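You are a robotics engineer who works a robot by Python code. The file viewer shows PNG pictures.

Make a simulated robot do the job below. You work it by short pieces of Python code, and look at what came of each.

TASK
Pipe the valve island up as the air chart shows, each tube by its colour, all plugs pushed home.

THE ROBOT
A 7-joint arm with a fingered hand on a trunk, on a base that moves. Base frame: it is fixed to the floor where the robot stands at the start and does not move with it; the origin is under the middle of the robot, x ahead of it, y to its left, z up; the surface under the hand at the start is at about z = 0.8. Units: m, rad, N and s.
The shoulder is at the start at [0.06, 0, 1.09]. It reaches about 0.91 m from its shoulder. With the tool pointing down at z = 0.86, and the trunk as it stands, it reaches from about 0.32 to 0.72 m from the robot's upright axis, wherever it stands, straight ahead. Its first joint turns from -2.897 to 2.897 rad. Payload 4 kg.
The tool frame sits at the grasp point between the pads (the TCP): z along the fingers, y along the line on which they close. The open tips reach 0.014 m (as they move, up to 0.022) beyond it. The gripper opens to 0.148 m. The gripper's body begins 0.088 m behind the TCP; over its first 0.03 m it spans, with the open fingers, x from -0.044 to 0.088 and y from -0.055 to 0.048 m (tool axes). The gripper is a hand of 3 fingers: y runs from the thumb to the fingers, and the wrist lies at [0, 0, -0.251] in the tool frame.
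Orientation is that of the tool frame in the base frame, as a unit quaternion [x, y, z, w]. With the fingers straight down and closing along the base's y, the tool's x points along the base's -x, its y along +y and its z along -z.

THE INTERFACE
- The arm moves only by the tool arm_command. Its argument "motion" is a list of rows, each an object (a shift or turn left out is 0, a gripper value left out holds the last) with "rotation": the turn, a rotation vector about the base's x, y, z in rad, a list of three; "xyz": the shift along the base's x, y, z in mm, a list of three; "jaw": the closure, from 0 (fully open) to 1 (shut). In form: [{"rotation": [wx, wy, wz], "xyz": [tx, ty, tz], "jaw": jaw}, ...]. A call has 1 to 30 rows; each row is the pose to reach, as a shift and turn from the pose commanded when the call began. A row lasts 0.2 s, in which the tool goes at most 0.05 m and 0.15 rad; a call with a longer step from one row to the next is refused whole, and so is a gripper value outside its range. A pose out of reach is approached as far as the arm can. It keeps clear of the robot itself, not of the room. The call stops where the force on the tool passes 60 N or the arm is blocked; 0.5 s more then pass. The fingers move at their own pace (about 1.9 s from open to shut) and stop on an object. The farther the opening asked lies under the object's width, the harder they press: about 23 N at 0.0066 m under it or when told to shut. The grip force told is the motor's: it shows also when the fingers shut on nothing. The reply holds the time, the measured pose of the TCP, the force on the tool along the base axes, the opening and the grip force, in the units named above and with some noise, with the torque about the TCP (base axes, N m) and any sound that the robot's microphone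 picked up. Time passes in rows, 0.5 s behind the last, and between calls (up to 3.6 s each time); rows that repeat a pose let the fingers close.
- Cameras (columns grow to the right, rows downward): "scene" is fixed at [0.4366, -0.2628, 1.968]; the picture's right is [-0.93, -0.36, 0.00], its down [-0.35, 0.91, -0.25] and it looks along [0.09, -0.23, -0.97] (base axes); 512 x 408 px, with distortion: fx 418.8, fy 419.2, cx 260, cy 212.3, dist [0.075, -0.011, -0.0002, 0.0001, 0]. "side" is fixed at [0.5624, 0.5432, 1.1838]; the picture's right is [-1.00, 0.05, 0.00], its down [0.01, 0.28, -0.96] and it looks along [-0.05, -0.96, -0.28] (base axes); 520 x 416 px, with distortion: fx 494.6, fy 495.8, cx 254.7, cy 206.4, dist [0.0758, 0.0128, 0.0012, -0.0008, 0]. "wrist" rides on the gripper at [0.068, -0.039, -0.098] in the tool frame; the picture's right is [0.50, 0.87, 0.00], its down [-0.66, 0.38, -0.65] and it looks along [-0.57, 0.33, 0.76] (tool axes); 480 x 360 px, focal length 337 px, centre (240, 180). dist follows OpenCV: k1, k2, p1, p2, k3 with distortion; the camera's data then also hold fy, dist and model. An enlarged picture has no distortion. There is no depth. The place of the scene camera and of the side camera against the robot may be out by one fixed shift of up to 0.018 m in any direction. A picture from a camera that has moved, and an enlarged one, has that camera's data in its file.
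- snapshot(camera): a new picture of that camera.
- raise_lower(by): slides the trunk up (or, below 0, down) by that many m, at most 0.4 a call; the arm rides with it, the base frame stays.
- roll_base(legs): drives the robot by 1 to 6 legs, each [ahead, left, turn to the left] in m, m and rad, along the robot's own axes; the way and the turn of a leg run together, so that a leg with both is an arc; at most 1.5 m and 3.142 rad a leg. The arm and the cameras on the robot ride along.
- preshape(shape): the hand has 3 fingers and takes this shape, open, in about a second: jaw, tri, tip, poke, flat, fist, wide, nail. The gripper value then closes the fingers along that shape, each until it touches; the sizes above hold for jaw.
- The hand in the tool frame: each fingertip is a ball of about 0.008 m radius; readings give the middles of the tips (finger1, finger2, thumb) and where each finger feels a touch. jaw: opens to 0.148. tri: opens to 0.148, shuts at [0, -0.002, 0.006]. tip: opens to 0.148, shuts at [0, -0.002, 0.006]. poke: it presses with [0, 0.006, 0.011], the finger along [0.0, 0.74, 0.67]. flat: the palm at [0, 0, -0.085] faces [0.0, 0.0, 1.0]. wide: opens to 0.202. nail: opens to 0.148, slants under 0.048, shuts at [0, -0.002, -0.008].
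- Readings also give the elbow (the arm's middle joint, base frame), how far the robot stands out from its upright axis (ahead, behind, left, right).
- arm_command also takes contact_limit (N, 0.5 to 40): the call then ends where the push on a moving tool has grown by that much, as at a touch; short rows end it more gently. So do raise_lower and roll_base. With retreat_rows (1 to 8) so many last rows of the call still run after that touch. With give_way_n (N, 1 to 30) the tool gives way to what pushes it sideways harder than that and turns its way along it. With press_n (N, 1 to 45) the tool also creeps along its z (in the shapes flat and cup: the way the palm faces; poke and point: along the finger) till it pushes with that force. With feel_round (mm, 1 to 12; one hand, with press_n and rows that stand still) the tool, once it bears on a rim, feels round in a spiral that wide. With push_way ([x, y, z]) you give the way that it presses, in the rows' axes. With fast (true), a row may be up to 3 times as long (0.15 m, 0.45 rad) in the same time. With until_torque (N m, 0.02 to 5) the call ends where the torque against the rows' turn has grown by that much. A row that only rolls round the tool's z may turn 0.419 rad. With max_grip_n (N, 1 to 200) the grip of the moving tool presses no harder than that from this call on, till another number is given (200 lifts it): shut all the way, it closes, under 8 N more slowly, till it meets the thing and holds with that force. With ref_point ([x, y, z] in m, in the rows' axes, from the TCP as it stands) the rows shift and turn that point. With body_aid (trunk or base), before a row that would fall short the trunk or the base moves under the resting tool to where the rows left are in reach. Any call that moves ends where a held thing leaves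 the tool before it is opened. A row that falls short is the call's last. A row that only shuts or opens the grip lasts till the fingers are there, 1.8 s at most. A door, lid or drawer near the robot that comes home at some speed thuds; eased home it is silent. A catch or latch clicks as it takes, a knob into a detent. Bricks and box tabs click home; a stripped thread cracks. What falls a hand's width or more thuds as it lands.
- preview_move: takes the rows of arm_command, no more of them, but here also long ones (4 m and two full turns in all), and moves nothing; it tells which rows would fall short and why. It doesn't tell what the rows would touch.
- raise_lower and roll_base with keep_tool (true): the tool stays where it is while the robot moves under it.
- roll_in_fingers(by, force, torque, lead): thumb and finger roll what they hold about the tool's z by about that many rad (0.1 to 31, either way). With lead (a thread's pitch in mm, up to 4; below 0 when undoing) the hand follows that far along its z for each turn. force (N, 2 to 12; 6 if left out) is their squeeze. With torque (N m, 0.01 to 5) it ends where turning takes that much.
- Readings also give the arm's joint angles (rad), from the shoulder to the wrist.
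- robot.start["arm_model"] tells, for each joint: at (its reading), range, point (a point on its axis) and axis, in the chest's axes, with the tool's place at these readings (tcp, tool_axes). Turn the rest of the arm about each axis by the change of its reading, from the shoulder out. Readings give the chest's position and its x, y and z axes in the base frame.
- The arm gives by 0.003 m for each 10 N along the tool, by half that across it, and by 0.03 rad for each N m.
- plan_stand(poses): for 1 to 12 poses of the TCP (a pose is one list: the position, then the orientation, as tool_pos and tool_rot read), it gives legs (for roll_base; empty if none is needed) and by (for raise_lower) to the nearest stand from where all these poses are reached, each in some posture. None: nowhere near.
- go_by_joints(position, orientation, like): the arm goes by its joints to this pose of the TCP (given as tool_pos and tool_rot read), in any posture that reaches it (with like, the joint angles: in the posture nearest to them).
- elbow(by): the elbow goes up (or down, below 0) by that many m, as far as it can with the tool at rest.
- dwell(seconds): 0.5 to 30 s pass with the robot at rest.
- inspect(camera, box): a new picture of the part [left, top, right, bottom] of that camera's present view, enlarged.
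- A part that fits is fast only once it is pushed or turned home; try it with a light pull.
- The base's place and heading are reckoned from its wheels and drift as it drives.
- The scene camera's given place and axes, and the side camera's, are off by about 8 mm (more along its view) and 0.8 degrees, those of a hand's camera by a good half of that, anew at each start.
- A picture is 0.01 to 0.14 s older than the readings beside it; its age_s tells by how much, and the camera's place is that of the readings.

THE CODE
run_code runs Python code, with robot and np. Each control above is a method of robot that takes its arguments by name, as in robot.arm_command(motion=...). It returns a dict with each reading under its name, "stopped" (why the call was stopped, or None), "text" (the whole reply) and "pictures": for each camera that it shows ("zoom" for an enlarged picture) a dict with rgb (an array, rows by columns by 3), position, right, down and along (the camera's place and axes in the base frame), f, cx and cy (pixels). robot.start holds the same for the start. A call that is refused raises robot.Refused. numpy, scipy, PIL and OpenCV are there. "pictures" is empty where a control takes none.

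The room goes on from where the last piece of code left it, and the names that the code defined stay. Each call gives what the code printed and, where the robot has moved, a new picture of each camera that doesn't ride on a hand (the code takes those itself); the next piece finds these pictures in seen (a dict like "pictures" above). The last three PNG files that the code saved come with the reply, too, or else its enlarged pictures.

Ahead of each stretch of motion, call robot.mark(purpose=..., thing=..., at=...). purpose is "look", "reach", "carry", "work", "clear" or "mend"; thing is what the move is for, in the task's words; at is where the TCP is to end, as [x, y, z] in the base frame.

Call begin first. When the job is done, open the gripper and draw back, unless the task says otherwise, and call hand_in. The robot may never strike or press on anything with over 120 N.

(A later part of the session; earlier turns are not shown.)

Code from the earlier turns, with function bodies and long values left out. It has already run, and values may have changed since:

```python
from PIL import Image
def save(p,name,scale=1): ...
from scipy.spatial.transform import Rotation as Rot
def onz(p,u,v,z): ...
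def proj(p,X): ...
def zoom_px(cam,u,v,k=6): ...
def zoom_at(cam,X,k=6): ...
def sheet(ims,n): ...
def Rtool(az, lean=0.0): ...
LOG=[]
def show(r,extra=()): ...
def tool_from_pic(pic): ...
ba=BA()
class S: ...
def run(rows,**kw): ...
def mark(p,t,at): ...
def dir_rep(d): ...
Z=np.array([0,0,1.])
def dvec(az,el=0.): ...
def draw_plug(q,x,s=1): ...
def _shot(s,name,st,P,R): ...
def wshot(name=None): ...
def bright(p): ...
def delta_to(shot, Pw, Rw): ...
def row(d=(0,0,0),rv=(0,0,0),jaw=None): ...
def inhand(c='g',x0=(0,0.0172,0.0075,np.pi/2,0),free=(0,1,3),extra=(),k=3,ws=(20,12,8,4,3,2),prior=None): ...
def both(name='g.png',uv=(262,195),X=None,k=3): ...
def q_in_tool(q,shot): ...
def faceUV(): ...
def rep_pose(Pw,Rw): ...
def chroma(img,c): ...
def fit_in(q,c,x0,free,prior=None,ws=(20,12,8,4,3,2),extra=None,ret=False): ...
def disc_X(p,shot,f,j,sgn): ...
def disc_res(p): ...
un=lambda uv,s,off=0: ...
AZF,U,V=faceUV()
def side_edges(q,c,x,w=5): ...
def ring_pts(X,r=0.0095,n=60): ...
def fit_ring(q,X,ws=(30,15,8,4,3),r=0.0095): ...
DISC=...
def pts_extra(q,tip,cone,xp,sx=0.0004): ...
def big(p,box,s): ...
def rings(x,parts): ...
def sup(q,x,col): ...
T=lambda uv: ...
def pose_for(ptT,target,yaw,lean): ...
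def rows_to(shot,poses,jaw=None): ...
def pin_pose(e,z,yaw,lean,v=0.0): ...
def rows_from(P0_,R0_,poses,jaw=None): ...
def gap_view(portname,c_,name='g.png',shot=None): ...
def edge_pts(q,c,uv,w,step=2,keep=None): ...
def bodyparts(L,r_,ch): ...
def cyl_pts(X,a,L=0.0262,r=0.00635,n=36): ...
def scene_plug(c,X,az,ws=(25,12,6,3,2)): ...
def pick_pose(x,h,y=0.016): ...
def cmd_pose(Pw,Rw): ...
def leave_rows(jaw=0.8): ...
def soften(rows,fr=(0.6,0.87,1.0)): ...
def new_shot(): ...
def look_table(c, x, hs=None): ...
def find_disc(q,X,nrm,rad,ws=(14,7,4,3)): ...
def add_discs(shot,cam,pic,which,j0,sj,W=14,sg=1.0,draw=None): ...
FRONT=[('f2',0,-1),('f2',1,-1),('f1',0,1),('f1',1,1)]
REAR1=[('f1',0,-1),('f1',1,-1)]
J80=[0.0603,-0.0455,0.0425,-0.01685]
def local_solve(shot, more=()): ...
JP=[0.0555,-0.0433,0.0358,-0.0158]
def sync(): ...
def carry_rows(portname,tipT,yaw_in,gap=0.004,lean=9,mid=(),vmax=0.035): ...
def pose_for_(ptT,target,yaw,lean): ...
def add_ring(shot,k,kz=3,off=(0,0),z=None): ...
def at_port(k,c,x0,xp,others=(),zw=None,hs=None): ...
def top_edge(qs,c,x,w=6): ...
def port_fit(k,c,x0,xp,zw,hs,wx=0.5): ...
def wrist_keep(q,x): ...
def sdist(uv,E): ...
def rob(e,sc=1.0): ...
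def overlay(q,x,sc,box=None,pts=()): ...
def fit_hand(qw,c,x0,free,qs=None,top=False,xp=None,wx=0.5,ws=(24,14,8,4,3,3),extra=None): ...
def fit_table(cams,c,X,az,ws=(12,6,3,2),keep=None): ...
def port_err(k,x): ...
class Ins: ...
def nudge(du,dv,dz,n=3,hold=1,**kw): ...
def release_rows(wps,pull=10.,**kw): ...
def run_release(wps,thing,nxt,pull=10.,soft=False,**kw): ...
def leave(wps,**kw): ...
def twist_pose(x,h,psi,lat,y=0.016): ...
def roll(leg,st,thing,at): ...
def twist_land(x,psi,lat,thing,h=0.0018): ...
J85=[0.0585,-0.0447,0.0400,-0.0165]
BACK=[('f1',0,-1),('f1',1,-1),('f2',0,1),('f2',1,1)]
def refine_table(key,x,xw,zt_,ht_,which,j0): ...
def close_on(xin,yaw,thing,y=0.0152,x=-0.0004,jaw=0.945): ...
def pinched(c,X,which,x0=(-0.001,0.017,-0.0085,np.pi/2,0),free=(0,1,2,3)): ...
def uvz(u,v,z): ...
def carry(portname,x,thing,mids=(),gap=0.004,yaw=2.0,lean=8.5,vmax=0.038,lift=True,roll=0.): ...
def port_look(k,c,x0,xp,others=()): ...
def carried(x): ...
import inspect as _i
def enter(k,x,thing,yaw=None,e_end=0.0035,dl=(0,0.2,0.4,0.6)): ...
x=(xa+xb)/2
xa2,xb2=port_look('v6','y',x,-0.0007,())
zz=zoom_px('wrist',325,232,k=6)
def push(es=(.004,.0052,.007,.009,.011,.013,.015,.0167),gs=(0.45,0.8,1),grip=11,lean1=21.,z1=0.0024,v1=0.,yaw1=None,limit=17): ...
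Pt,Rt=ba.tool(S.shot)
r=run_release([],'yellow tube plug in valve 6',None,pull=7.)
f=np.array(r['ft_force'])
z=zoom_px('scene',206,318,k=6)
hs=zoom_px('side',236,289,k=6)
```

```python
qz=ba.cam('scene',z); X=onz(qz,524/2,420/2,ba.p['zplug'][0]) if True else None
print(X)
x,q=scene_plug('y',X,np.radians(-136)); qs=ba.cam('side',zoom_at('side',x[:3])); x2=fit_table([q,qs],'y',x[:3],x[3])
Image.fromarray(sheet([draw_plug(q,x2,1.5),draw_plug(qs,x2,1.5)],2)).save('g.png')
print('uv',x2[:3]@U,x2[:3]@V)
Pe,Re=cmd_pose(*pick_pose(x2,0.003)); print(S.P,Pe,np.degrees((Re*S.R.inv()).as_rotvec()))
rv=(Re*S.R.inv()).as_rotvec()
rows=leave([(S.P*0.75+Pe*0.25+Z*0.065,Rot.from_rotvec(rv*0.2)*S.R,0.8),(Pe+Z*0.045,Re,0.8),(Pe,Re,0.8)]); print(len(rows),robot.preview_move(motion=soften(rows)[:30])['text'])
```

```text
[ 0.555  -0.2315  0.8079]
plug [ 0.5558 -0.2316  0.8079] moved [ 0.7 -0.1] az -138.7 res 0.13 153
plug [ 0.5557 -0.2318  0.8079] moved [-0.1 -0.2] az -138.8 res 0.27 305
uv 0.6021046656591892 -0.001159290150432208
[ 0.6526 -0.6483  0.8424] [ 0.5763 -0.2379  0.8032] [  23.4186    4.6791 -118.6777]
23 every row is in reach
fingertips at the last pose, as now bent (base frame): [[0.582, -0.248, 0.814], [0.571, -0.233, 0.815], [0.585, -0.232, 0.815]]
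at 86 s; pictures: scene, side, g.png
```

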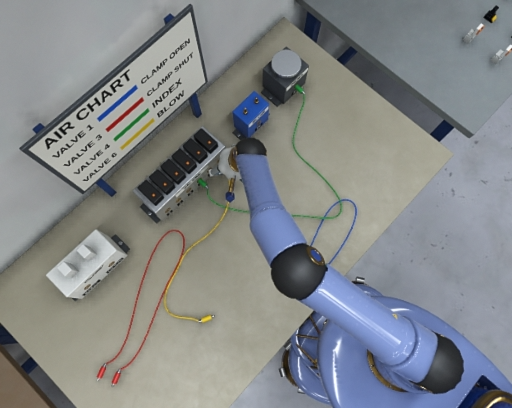

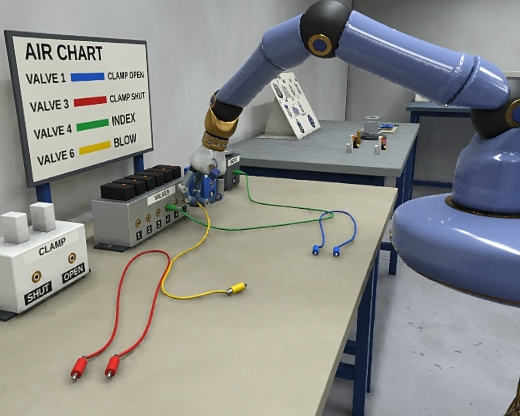

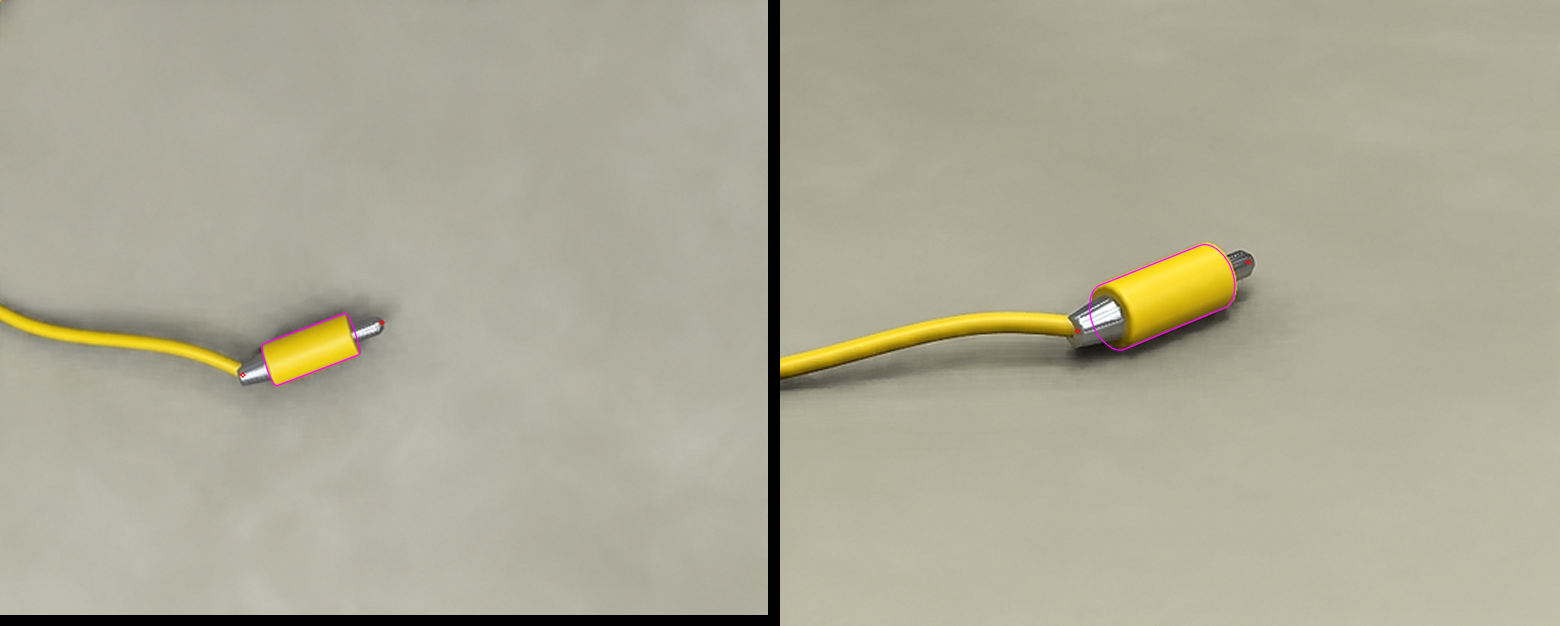

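```python
x=x2; rows=soften(rows)
mark('clear','yellow tube plug in valve 6',S.P+np.array(rows[3]['xyz'])/1000)
mark('reach','yellow tube, second plug',Pe)
r=run(rows); show(r,['touch','fingertips'])
xw,zt_,ht_=look_table('y',x)
```

```text
time 92.2; stopped None; tool_pos [0.5785, -0.2376, 0.8028]; ft_force [-0.2, -0.2, 0.1]; ft_torque [0.01, -0.02, 0.01]; width 0.0303; gripper_force 0.1; joint angles [-1.304, 1.222, -1.117, 1.672, 1.234, 1.11, 1.833]; touch None; fingertips [[0.0199, 0.0115, -0.0084], [-0.0201, 0.0114, -0.0078], [-0.0002, -0.0218, -0.0081]]; 
plug [ 0.555  -0.2334  0.8079] moved [-0.7 -1.6] az -139.3 res 0.3 293
tool [ 0.5722 -0.2235  0.803 ] in tool [-3.8596 19.518  -5.0141] 90.51311603459796
at 92 s; pictures: scene, side, g.png
```

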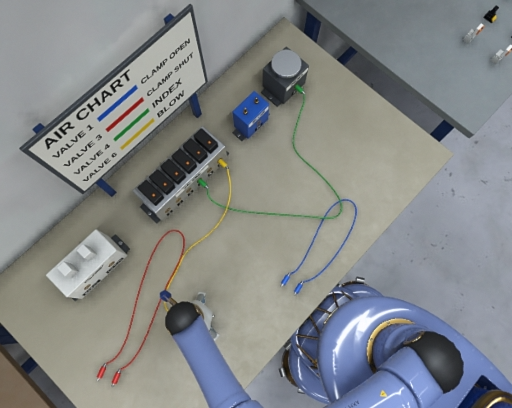

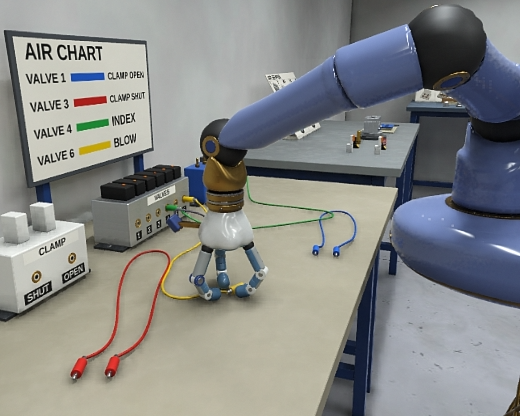

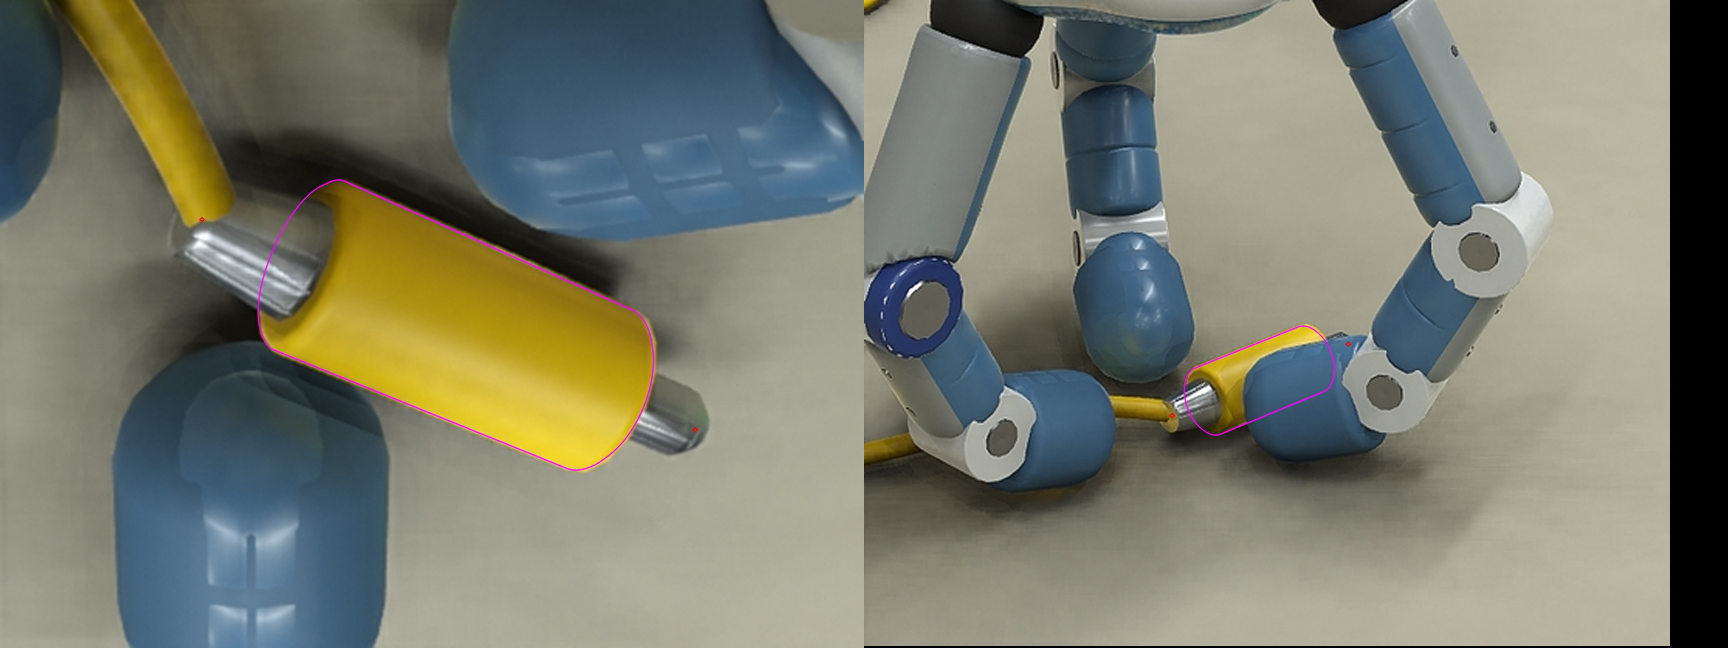

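```python
print(FRONT,BACK,REAR1,J80,J85,JP)
xin,yaw=refine_table('y2b',x,xw,zt_,ht_,BACK,J80)
```

```text
[('f2', 0, -1), ('f2', 1, -1), ('f1', 0, 1), ('f1', 1, 1)] [('f1', 0, -1), ('f1', 1, -1), ('f2', 0, 1), ('f2', 1, 1)] [('f1', 0, -1), ('f1', 1, -1)] [0.0603, -0.0455, 0.0425, -0.01685] [0.0585, -0.0447, 0.04, -0.0165] [0.0555, -0.0433, 0.0358, -0.0158]
 disc side f1 0 [123.5  45.4] [-3.1 -2.7] 1.0 46
 disc side f1 1 [137.7 159.4] [-2.7 -2.3] 0.96 40
 disc side f2 0 [396.2 162.1] [ 1.4 -2.1] 1.02 60
 disc side f2 1 [335.3 252.8] [3.3 0.5] 1.03 60
 disc wrist f1 1 [360.3 137.7] [ 5.5 -2.3] 1.03 42
solve (np.float64(165.97587116557256), 26) n [ 0.64  0.5  -0.17  0.45  0.11  0.38] sd [0.17 0.6  0.37] [-47.5  36.3  -0.6  -0.8   0.8  -2.2   0.7   0.6  -0.2   0.2   0.1   0.2   0.9  -1.    1.5  -0.4   0.3  -0.2  -0.5   0.4  -0.3   0.5  -0.2   0.3   0.2   0.8]
[ 0.5729 -0.2229  0.8029] [-3.5782 19.1697 -5.185 ] 0.5346794230984978 [ 0.0612 -0.0465  0.044  -0.0172]
at 92 s; pictures: none, as the robot has not moved
```

```python
ba.obs=[a for a in ba.obs if not(a[0]=='y2b' and a[6]==S.shot)]; DISC[:]=[a for a in DISC if a[0]!=S.shot]
xin,yaw=refine_table('y2_92',x,xw,zt_,ht_,BACK,J80)
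```

```text
disc side f1 0 [124.   45.5] [0.1 0.3] 0.87 46
 disc side f1 1 [137.7 159.4] [ 0.4 -0.4] 0.97 39
 disc side f2 0 [396.3 162.1] [ 0.4 -0.5] 1.02 60
 disc side f2 1 [335.3 252.8] [ 0.2 -0.3] 1.02 60
 disc wrist f1 1 [360.2 137.7] [-0.3 -0.8] 1.02 41
solve (np.float64(6.575484498740027), 24) n [0.57 1.19 0.21 0.46 0.1  0.22] sd [0.17 0.57 0.4 ] [-0.7 -0.6  0.6  1.3  0.2  0.2  0.1  0.1  0.8 -0.9  1.5 -0.3 -1.9 -1.6  0.1 -0.3 -0.3  0.4 -0.4  0.5 -0.   0.3  0.1  0.8]
[ 0.5728 -0.2223  0.8032] [-4.1487 20.3741 -4.8074] 0.5256846725240892 [ 0.0611 -0.0464  0.044  -0.0172]
at 92 s; pictures: none, as the robot has not moved
```

```python
xin=np.array([-0.0040,0.0200,-0.0049])
r=close_on(xin,0.,'yellow tube, second plug')
xJ=pinched('y',x[:3]+Z*0.015,BACK); sync(); print(S.P,r['tool_pos'])
```

```text
time 94.8; stopped None; tool_pos [0.5735, -0.2383, 0.7997]; ft_force [-0.4, -0.4, 3.0]; ft_torque [0.0, -0.02, 0.0]; width 0.0131; gripper_force 3.5; joint angles [-1.311, 1.22, -1.108, 1.695, 1.243, 1.094, 1.82]; fingertips [[0.0123, 0.0058, -0.0085], [-0.0133, 0.0063, -0.0086], [0.0005, -0.0136, -0.0079]]; touch [[0.0073, 0.0063, -0.0065], [-0.0091, 0.0075, -0.0053], [-0.0007, -0.0093, -0.0053]]; mean force [-0.1, -0.14, 1.66]; 
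 disc side f1 0 [145.4  74.4] [-7.   4.2] 0.99 47
 disc side f1 1 [159.9 188.2] [-7.4  5.1] 1.08 32
 disc side f2 0 [393.6 181.9] [-8.2  2.8] 1.02 60
 disc side f2 1 [324.6 265.9] [-8.   4.3] 1.02 60
 disc wrist f1 0 [444.3 184. ] [-4.3  0.4] 1.02 34
 disc wrist f1 1 [327.6 147.6] [-3.6 -0.1] 1.0 53
solve (np.float64(5.175658186264236), 22) n [ 1.84  0.52 -0.43  0.07  0.22  1.54] sd [0.18 0.86 0.44] [ 2.   0.6 -0.5  0.   0.1  0.8 -0.6  0.3 -0.6  0.6  0.8 -0.2  1.2  0.  -0.6  0.2 -0.7 -0.2  0.5 -0.2  1.1 -0.3]
[ 0.5675 -0.2246  0.7989] bench plug z in tool -0.009016118162863851
in hand [-1.63 15.91 -8.5 ] [94.3  0. ] res 0.27 [137] tip [-3.28 37.85 -8.5 ] pinch [-0.95  6.93 -8.5 ]
in hand [-1.47 15.74 -8.65] [94.5  0. ] res 0.4 [136, 121] tip [-3.2  37.67 -8.65] pinch [-0.76  6.77 -8.65]
[ 0.576  -0.2412  0.7989] [0.5735, -0.2383, 0.7997]
at 95 s; pictures: scene, side, g.png
```

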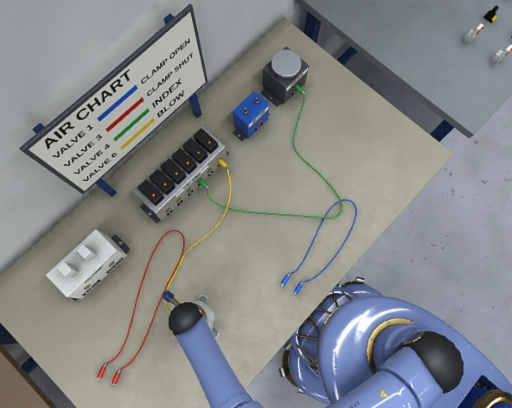

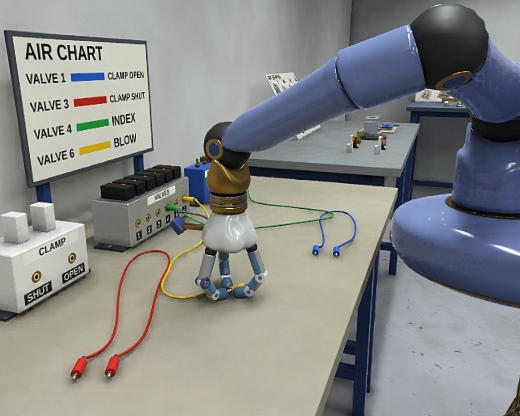

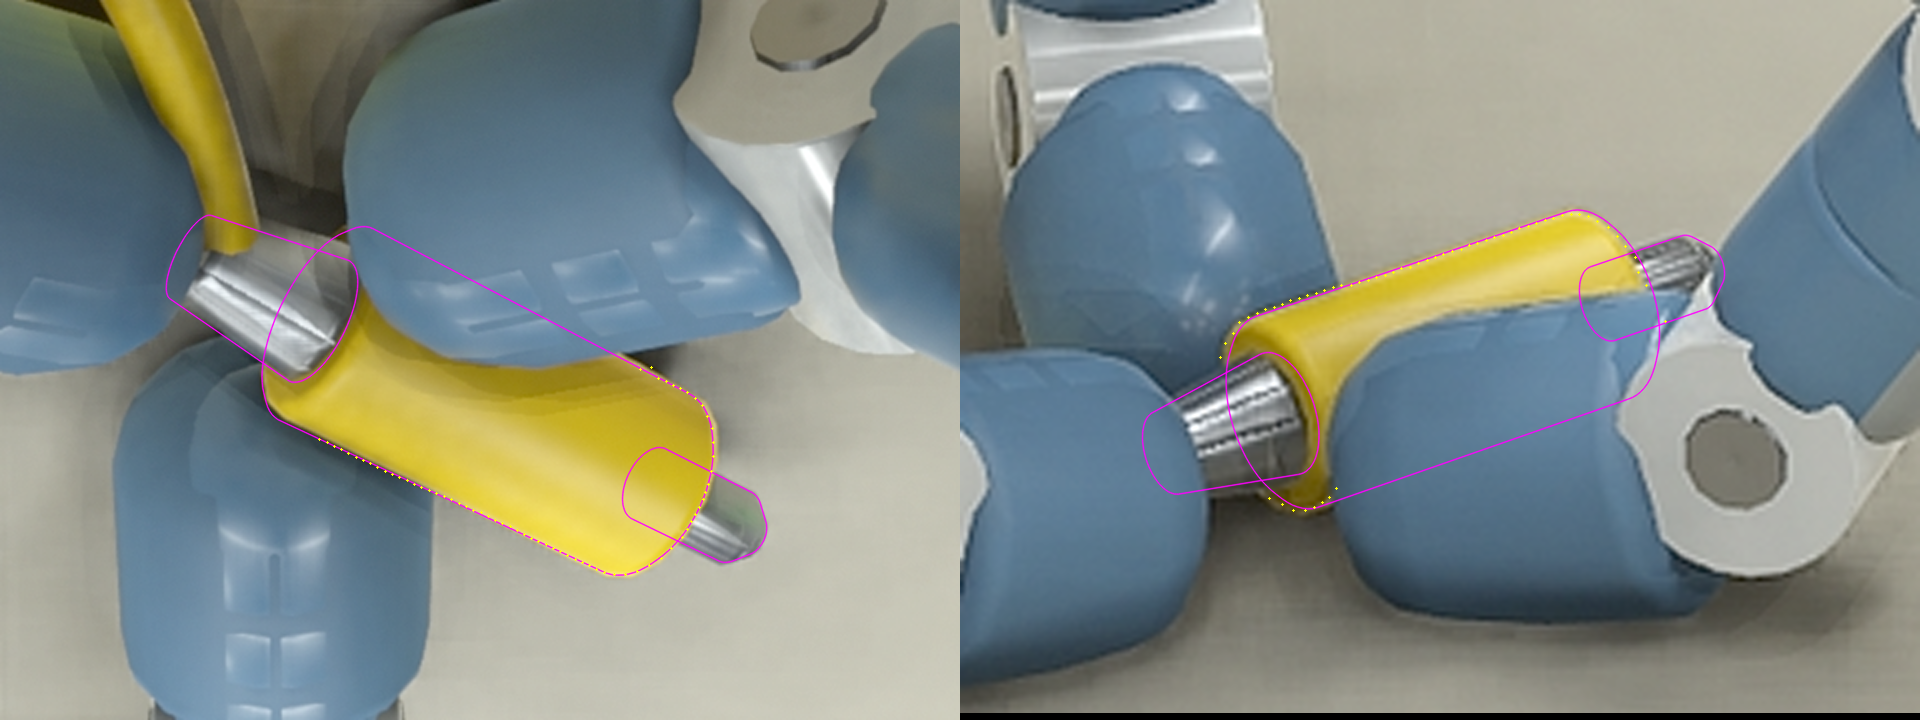

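```python
print(S.err, tool_from_pic(S.w)[0], ba.p['st_A2'], rep_pose(*ba.tool(S.shot))[0])
for k in ('v6','v4','blow','index'): print(k, ba.pt(k)@U, ba.pt(k)@V)
hs=zoom_at('side',ba.pt('blow'),k=4); save(hs,'a.png',2)
z=zoom_px('scene',240,200,k=2); save(z,'b.png',2)
```

```text
[0. 0. 0.] [ 0.5742 -0.2417  0.7994] [-0.0078  0.0113  0.0099] [ 0.576  -0.2412  0.7989]
v6 0.8770843909938006 -0.3326176928173943
v4 0.8770843909938006 -0.252688081314973
blow 0.8770843909938008 -0.4927598798778467
index 0.8770843909938006 -0.6527250898974388
at 95 s; pictures: a.png, b.png
```

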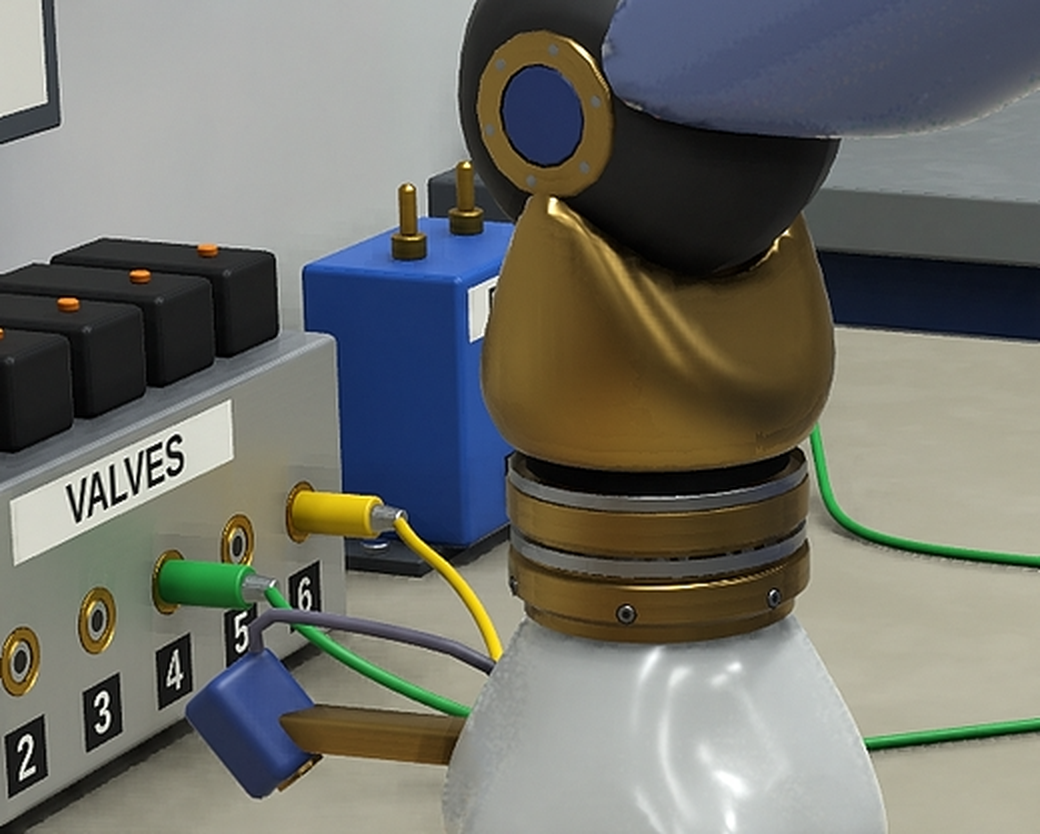

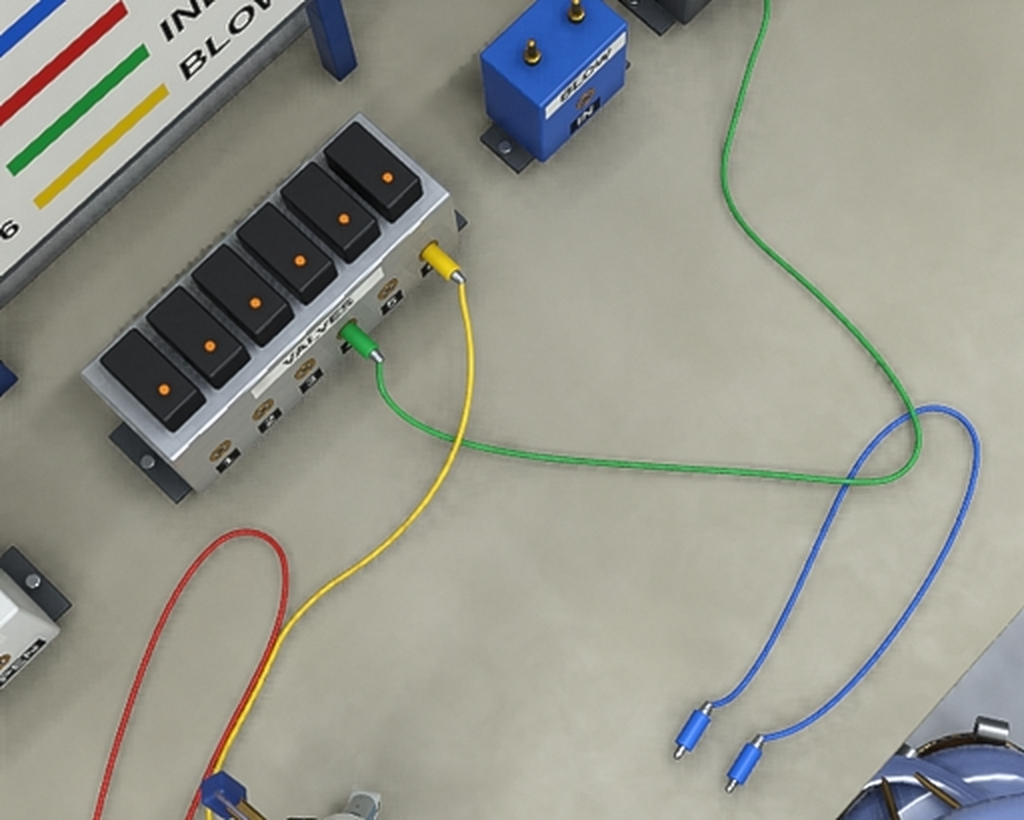

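```python
r=carry('blow',xJ,'yellow tube plug to BLOW',mids=[(uvz(0.66,-0.15,0.865),0.35),(uvz(0.745,-0.43,0.865),0.88)],gap=0.004,yaw=4.0)
xa,xb=port_look('blow','y',carried(xJ),-0.0007,())
```

```text
23 every row is in reach
time 99.7; stopped None; tool_pos [0.5856, -0.7894, 0.8407]; ft_force [-0.3, -0.5, 0.2]; ft_torque [0.01, -0.03, -0.02]; width 0.0122; gripper_force 4.0; joint angles [0.101, 1.288, -0.787, 0.798, 0.895, 1.162, -0.747]; fingertips [[0.0123, 0.0058, -0.0085], [-0.0133, 0.0063, -0.0086], [-0.0002, -0.0144, -0.0085]]; touch [[0.006, 0.006, -0.0084], [-0.0059, 0.0069, -0.0069], [-0.001, -0.0076, -0.0078]]; 
 disc side f1 0 [228.  170.7] [-5.3 -1.6] 1.02 60
 disc side f1 1 [255.2 225.8] [-5.  -1.6] 1.02 60
 disc wrist f1 0 [443.7 183.8] [-5.   0.2] 1.02 60
 disc wrist f1 1 [327.  147.6] [-4.2 -0.1] 1.02 60
solve (np.float64(2.0211237714976296), 18) n [ 2.81 -0.2   1.1   0.02  0.19 -0.31] sd [0.39 1.95 0.63] [ 1.4 -0.1  0.6  0.   0.  -0.1 -0.6  0.3 -0.9  0.5  0.1 -0.2  0.2  0.3  0.1 -0.1  0.4  0.3]
 ring blow [ 1.2 -3.1] 1.01 72
solve (np.float64(2.151976181057522), 20) n [ 2.88 -0.9   1.08 -0.67 -0.03 -0.13] sd [0.33 0.64 0.44] [ 0.1  0.1  1.4 -0.4  0.5 -0.2 -0.  -0.  -0.6  0.4 -0.9  0.6 -0.  -0.3  0.1  0.1  0.  -0.2  0.4  0.2]
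in hand [-1.05 15.62 -8.02] [92.6  0. ] res 0.17 [110] tip [-2.05 37.59 -8.  ] pinch [-0.64  6.63 -8.02]
   port - tip [ 3.  -3.8 -2.5] yaw,pitch [0.9 8.3]
in hand [-1.06 15.59 -8.  ] [92.4 -0.2] res 0.15 [109, 9] tip [-1.97 37.58 -8.09] pinch [-0.69  6.6  -7.96]
   port - tip [ 3.  -3.8 -2.6] yaw,pitch [1.1 8.6]
at 101 s; pictures: scene, side, wF.png, g.png
```

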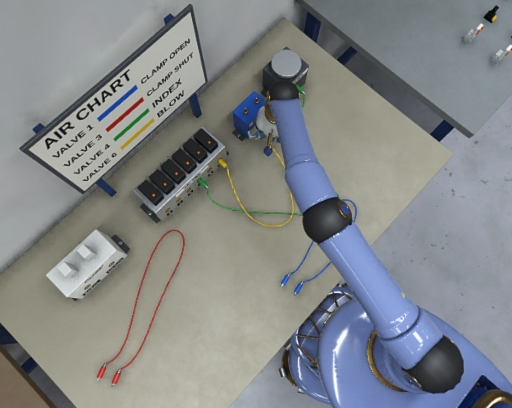

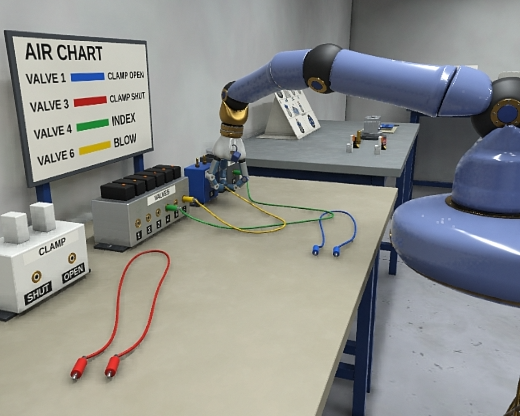

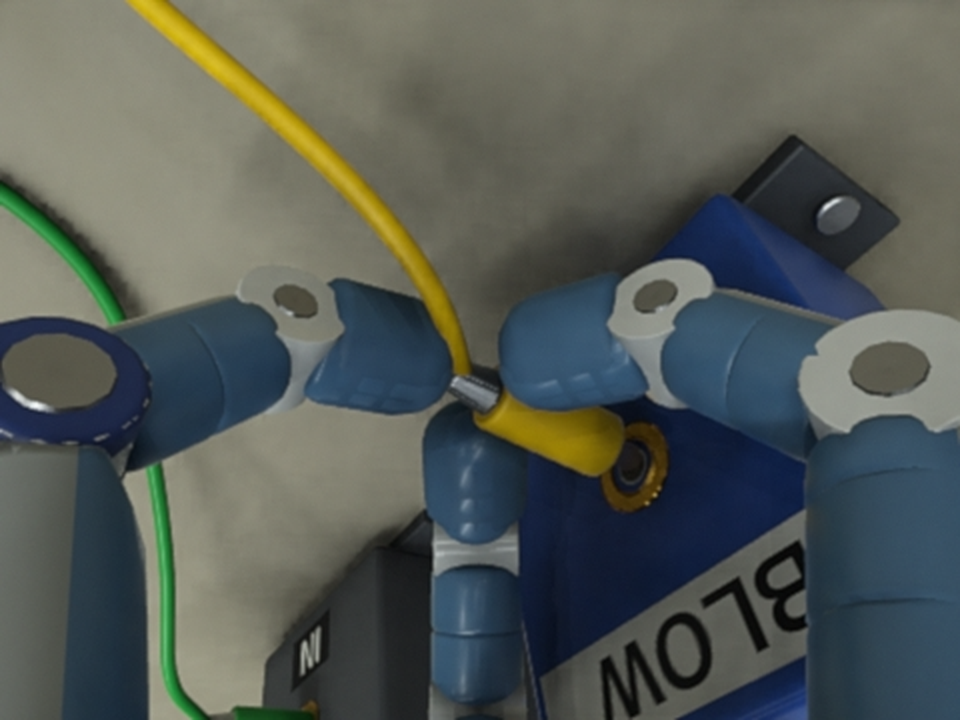

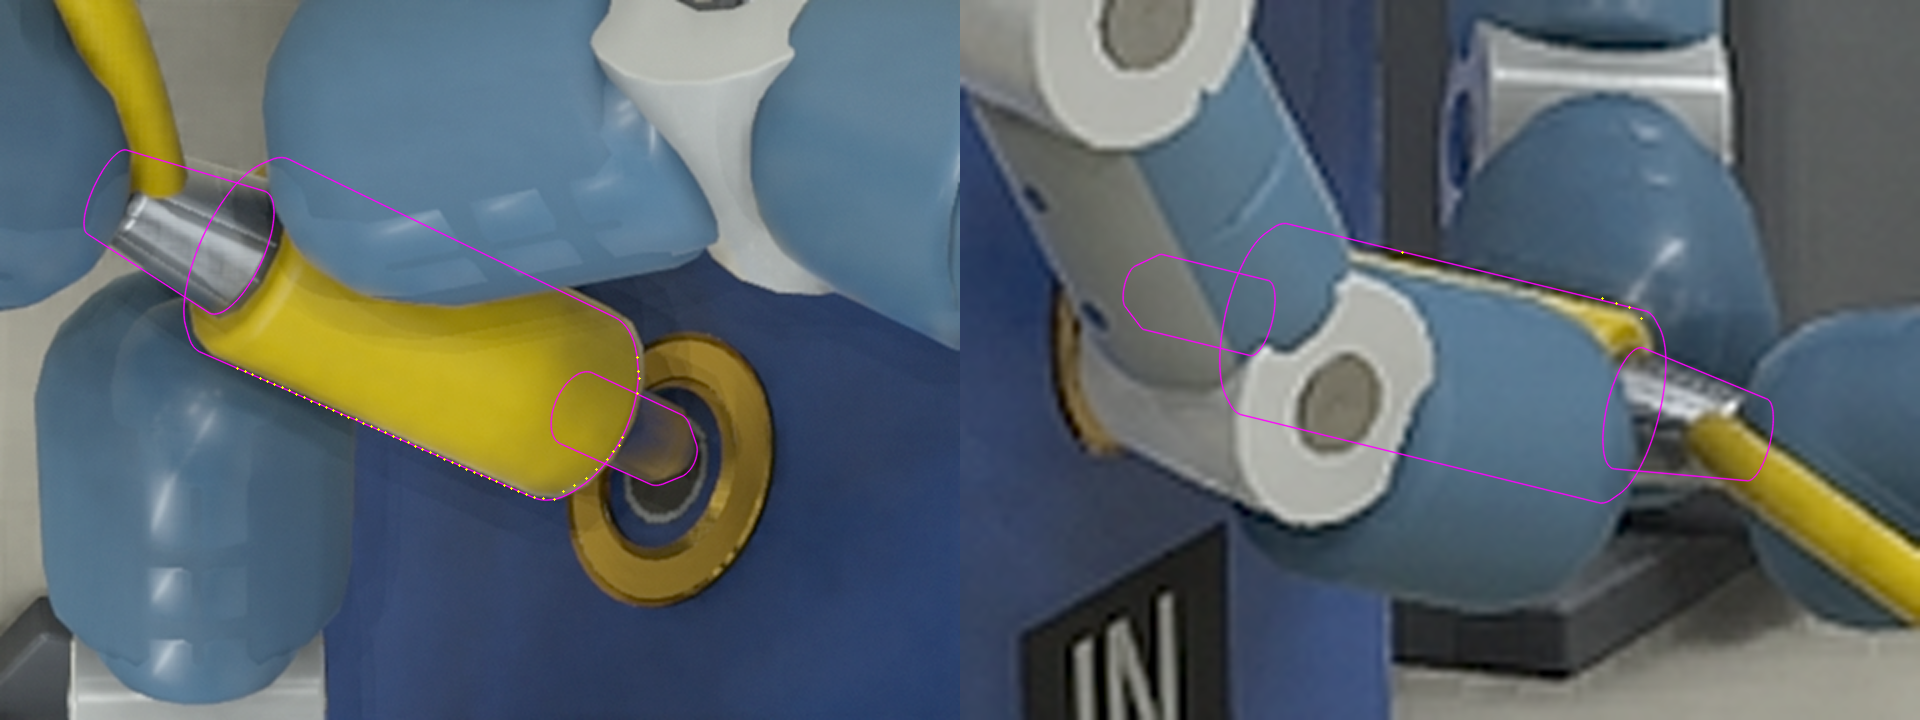

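```python
def enter(k,x,thing,yaw=None,e_end=0.003,dl=(-1,-1.5,-1.2,-0.8)):
    Ins.k=k; Ins.port=ba.pt(k); a=dvec(x[3],x[4]); Ins.tip=x[:3]+0.022*a; Ins.pin=x[:3]-0.010*a; Ins.thing=thing
    Pt,Rt=ba.tool(S.shot); yv=Rt.apply([0,1,0]); Ins.yaw=np.degrees(x[3])-90 if yaw is None else yaw; lean=np.degrees(np.arcsin(yv[2]))
    u0=(Pt+Rt.apply(Ins.tip)-Ins.port)@U
    us=[min(u0+0.002,-0.0024),-0.0008,0.0012,e_end]
    ps=[pose_for_(Ins.tip,Ins.port+U*u+Z*0.0001,Ins.yaw,lean+dl[i]) for i,u in enumerate(us)]
    rows=rows_from(Pt,Rt,ps); print(np.round([q_['xyz'] for q_ in rows],1).tolist()); Ins.P,Ins.R=ps[-1]; Ins.lean=lean+dl[-1]
    mark('work',thing,S.P+np.array(rows[-1]['xyz'])/1000)
    r=run(rows,contact_limit=4); show(r,['touch']); f=np.array(r['ft_force']); print('F',np.round([f@dir_rep(U),f@dir_rep(V),f[2]],1))
    w,nm=new_shot(); z=zoom_px('wrist',312,222,k=5); z2=zoom_px('wrist',275,205,k=2.4)
    Image.fromarray(sheet([big(z,(0,0,480,360),2),big(z2,(0,0,480,360),2)],2)).save('g.png'); return r
x=(xa+xb)/2
r=enter('blow',x,'yellow tube plug into BLOW',yaw=3.0)
```

```text
[[-1.0, -3.3, -1.8], [0.4, -3.9, -1.5], [2.3, -4.7, -1.7], [4.0, -5.5, -2.0]]
time 102.7; stopped None; tool_pos [0.5884, -0.7936, 0.8401]; ft_force [-2.8, 2.1, 0.0]; ft_torque [-0.02, -0.02, 0.0]; width 0.0122; gripper_force 3.6; joint angles [0.133, 1.328, -0.792, 0.695, 0.881, 1.213, -0.693]; touch [[0.0057, 0.0052, -0.0084], [-0.0061, 0.0062, -0.0071], [-0.0012, -0.0068, -0.0082]]; 
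F [-3.4  0.8  0. ]
at 103 s; pictures: scene, side, g.png
```

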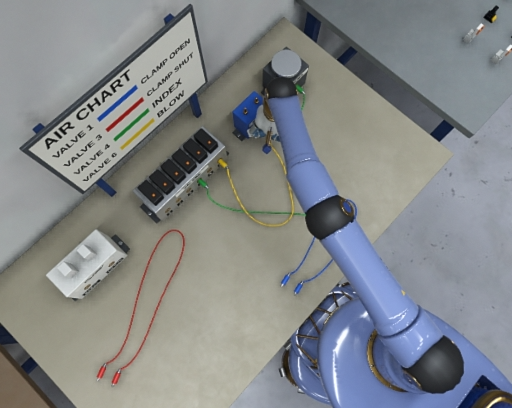

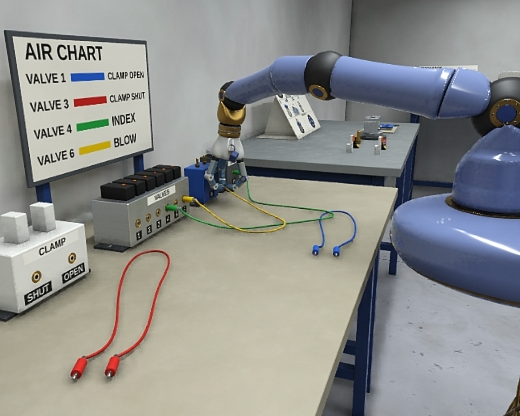

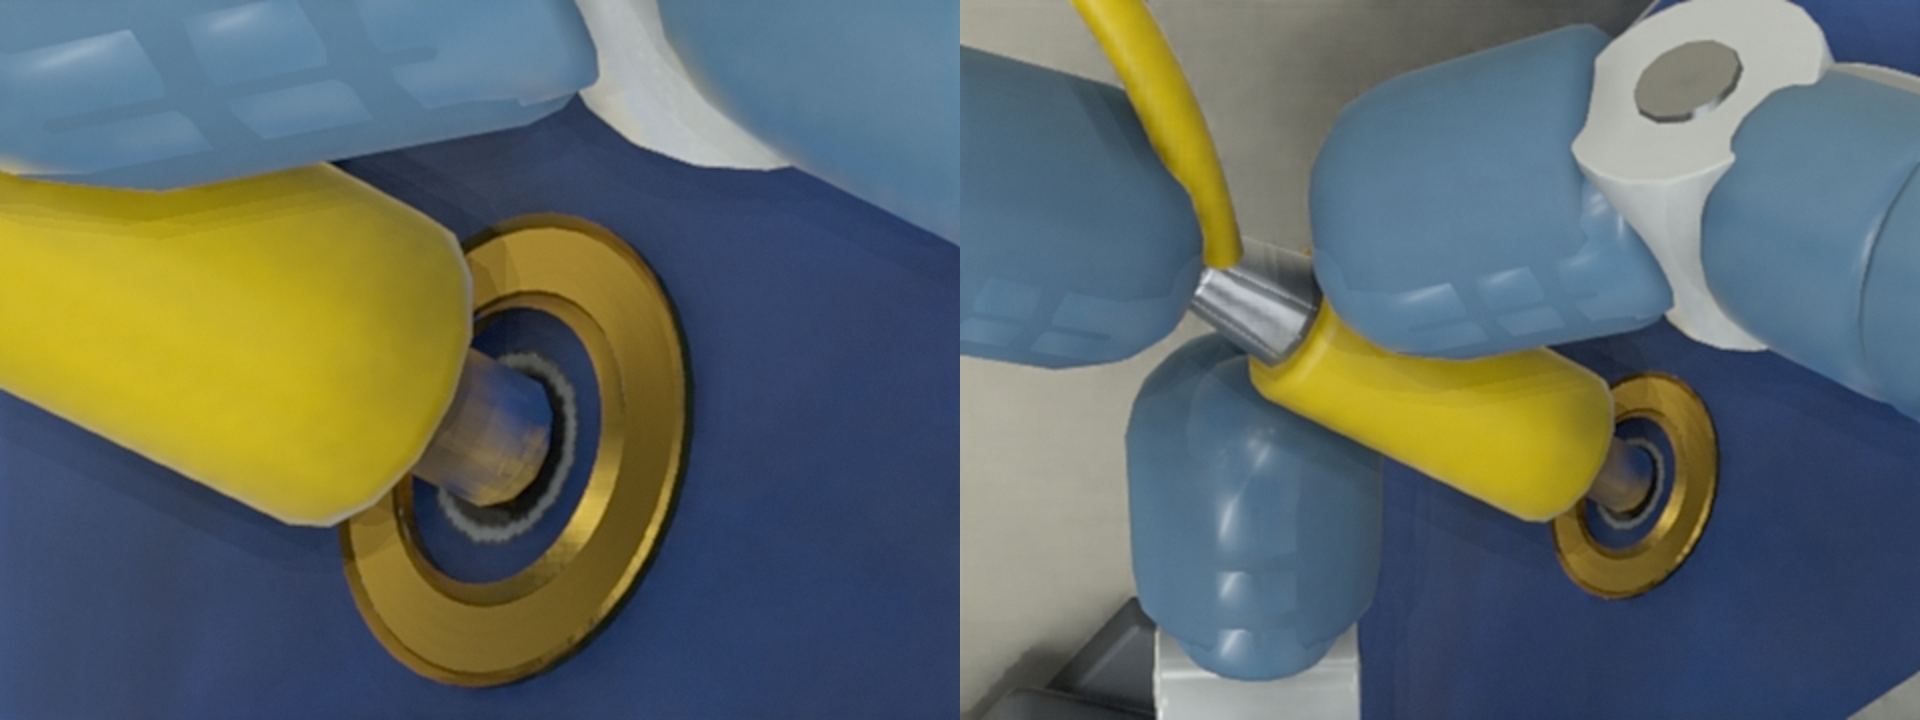

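```python
r=push(limit=14,es=(.0037,.005,.007,.009,.011,.013,.015,.0165))
```

```text
[-28.7  -0.3  -4.2] [[0.5, -0.1, 2.5], [2.0, -0.6, 4.4], [4.1, -1.4, 5.6], [6.3, -2.3, 5.6], [8.4, -3.2, 5.6], [10.5, -4.1, 5.7], [12.7, -5.0, 5.7], [14.3, -5.7, 5.8]]
time 104.8; stopped None; tool_pos [0.5975, -0.7981, 0.8444]; ft_force [-13.0, 5.9, -3.0]; ft_torque [-0.04, 0.01, 0.0]; width 0.0118; gripper_force 11.2; joint angles [0.066, 1.18, -0.723, 1.073, 1.082, 0.897, -0.993]; fingertips [[0.0112, 0.0031, -0.0083], [-0.0121, 0.0034, -0.0081], [-0.0005, -0.0141, -0.0096]]; touch [[0.0066, 0.003, -0.0051], [-0.0059, 0.0037, -0.0034], [0.0005, -0.0084, -0.0081]]; 
['heard: snap']
ring [-25.5  -4.6] 1.018
at 105 s; pictures: scene, side, g.png
```

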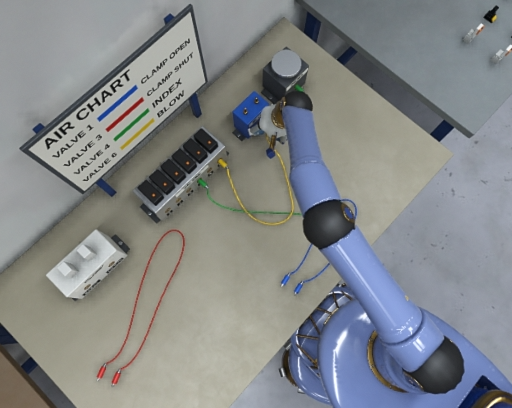

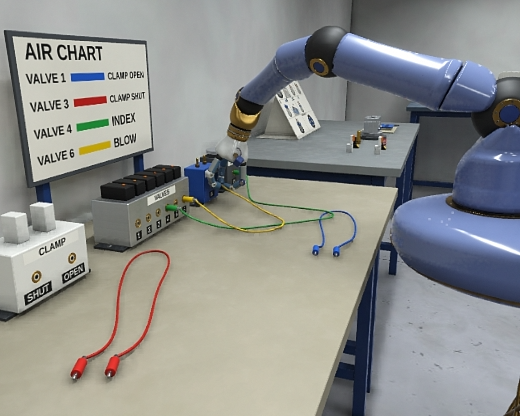

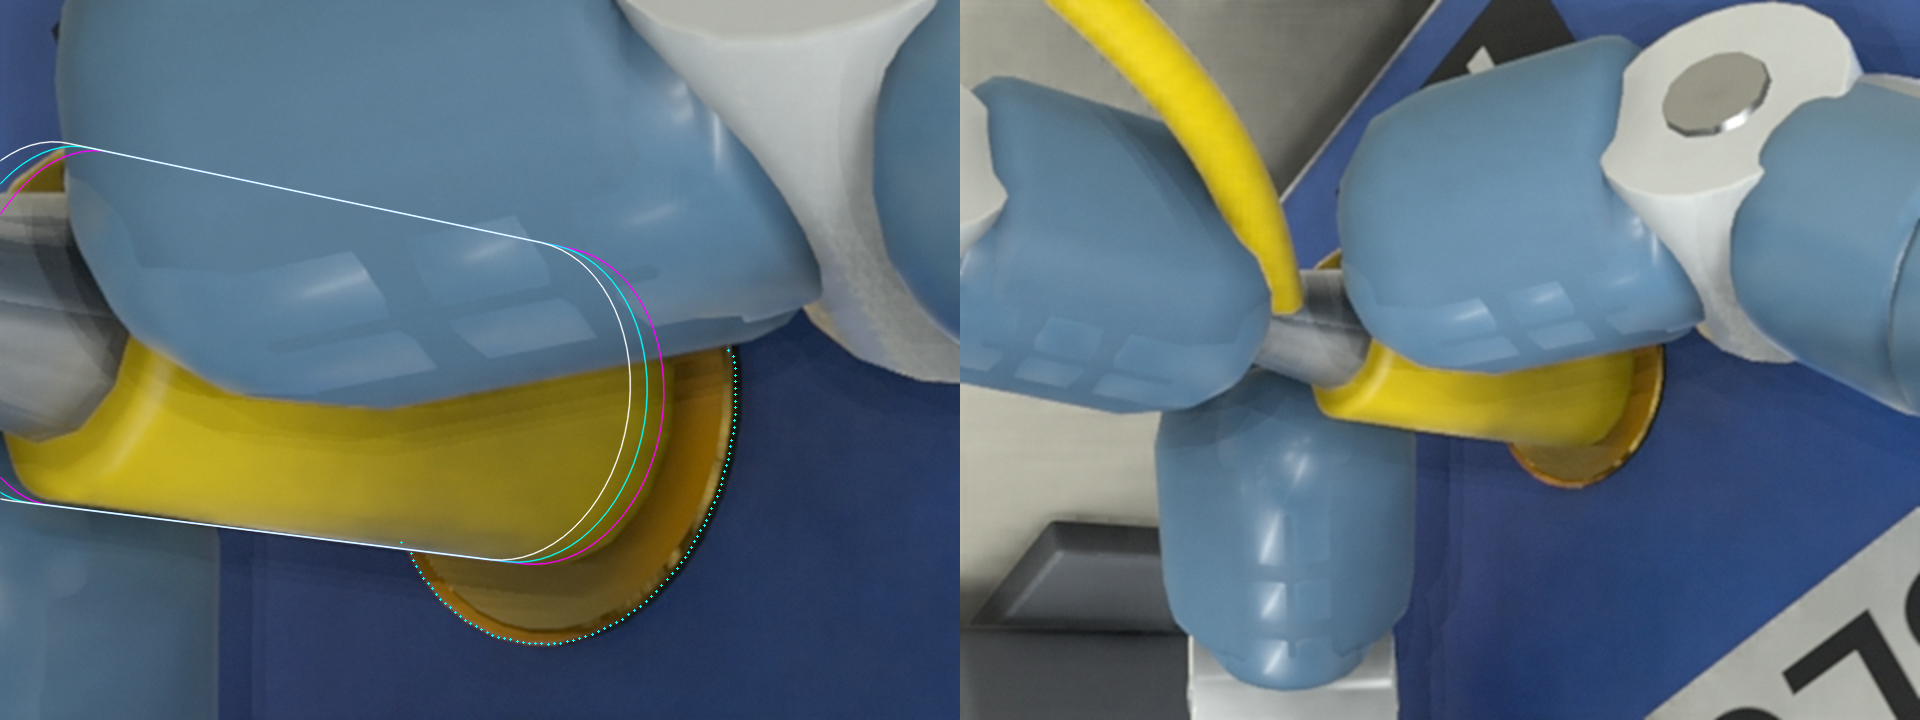

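```python
r=run_release([],'yellow tube plug in BLOW',None,pull=8.)
f=np.array(r['ft_force']); print('F',f@dir_rep(U))
PB={}
for k in ('b1','b2'):
    x,q=scene_plug('b',ba.pt(k),np.radians(80)); qs=ba.cam('side',zoom_at('side',x[:3])); PB[k]=(x,q,qs)
x1,x2=PB['b1'][0],PB['b2'][0]; R1=Rtool(x1[3]); print('b2 in b1 frame',R1.inv().apply(x2[:3]-x1[:3])*1000)
Image.fromarray(sheet([draw_plug(PB['b1'][1],x1,1.8),draw_plug(PB['b1'][2],x1,1.8)],2)).save('g.png')
```

```text
time 105.5; stopped None; tool_pos [0.5959, -0.7965, 0.8433]; ft_force [-1.0, -1.1, -1.0]; ft_torque [0.03, 0.02, -0.01]; width 0.0104; gripper_force 7.3; joint angles [0.061, 1.162, -0.716, 1.108, 1.087, 0.881, -1.018]; touch [[0.0062, 0.0051, -0.0051], [-0.0063, 0.0054, -0.0042], [-0.0013, -0.0061, -0.0075]]; 
ring [-16.2 -22.9] 1.027
F -0.488338264221146
plug [ 0.3943 -0.4014  0.8079] moved [-0.1 -0. ] az 78.1 res 0.13 149
plug [ 0.3541 -0.3926  0.8079] moved [0.  0.1] az 77.9 res 0.2 150
b2 in b1 frame [41.1005  0.27    0.    ]
at 106 s; pictures: scene, side, gap.png, g.png
```

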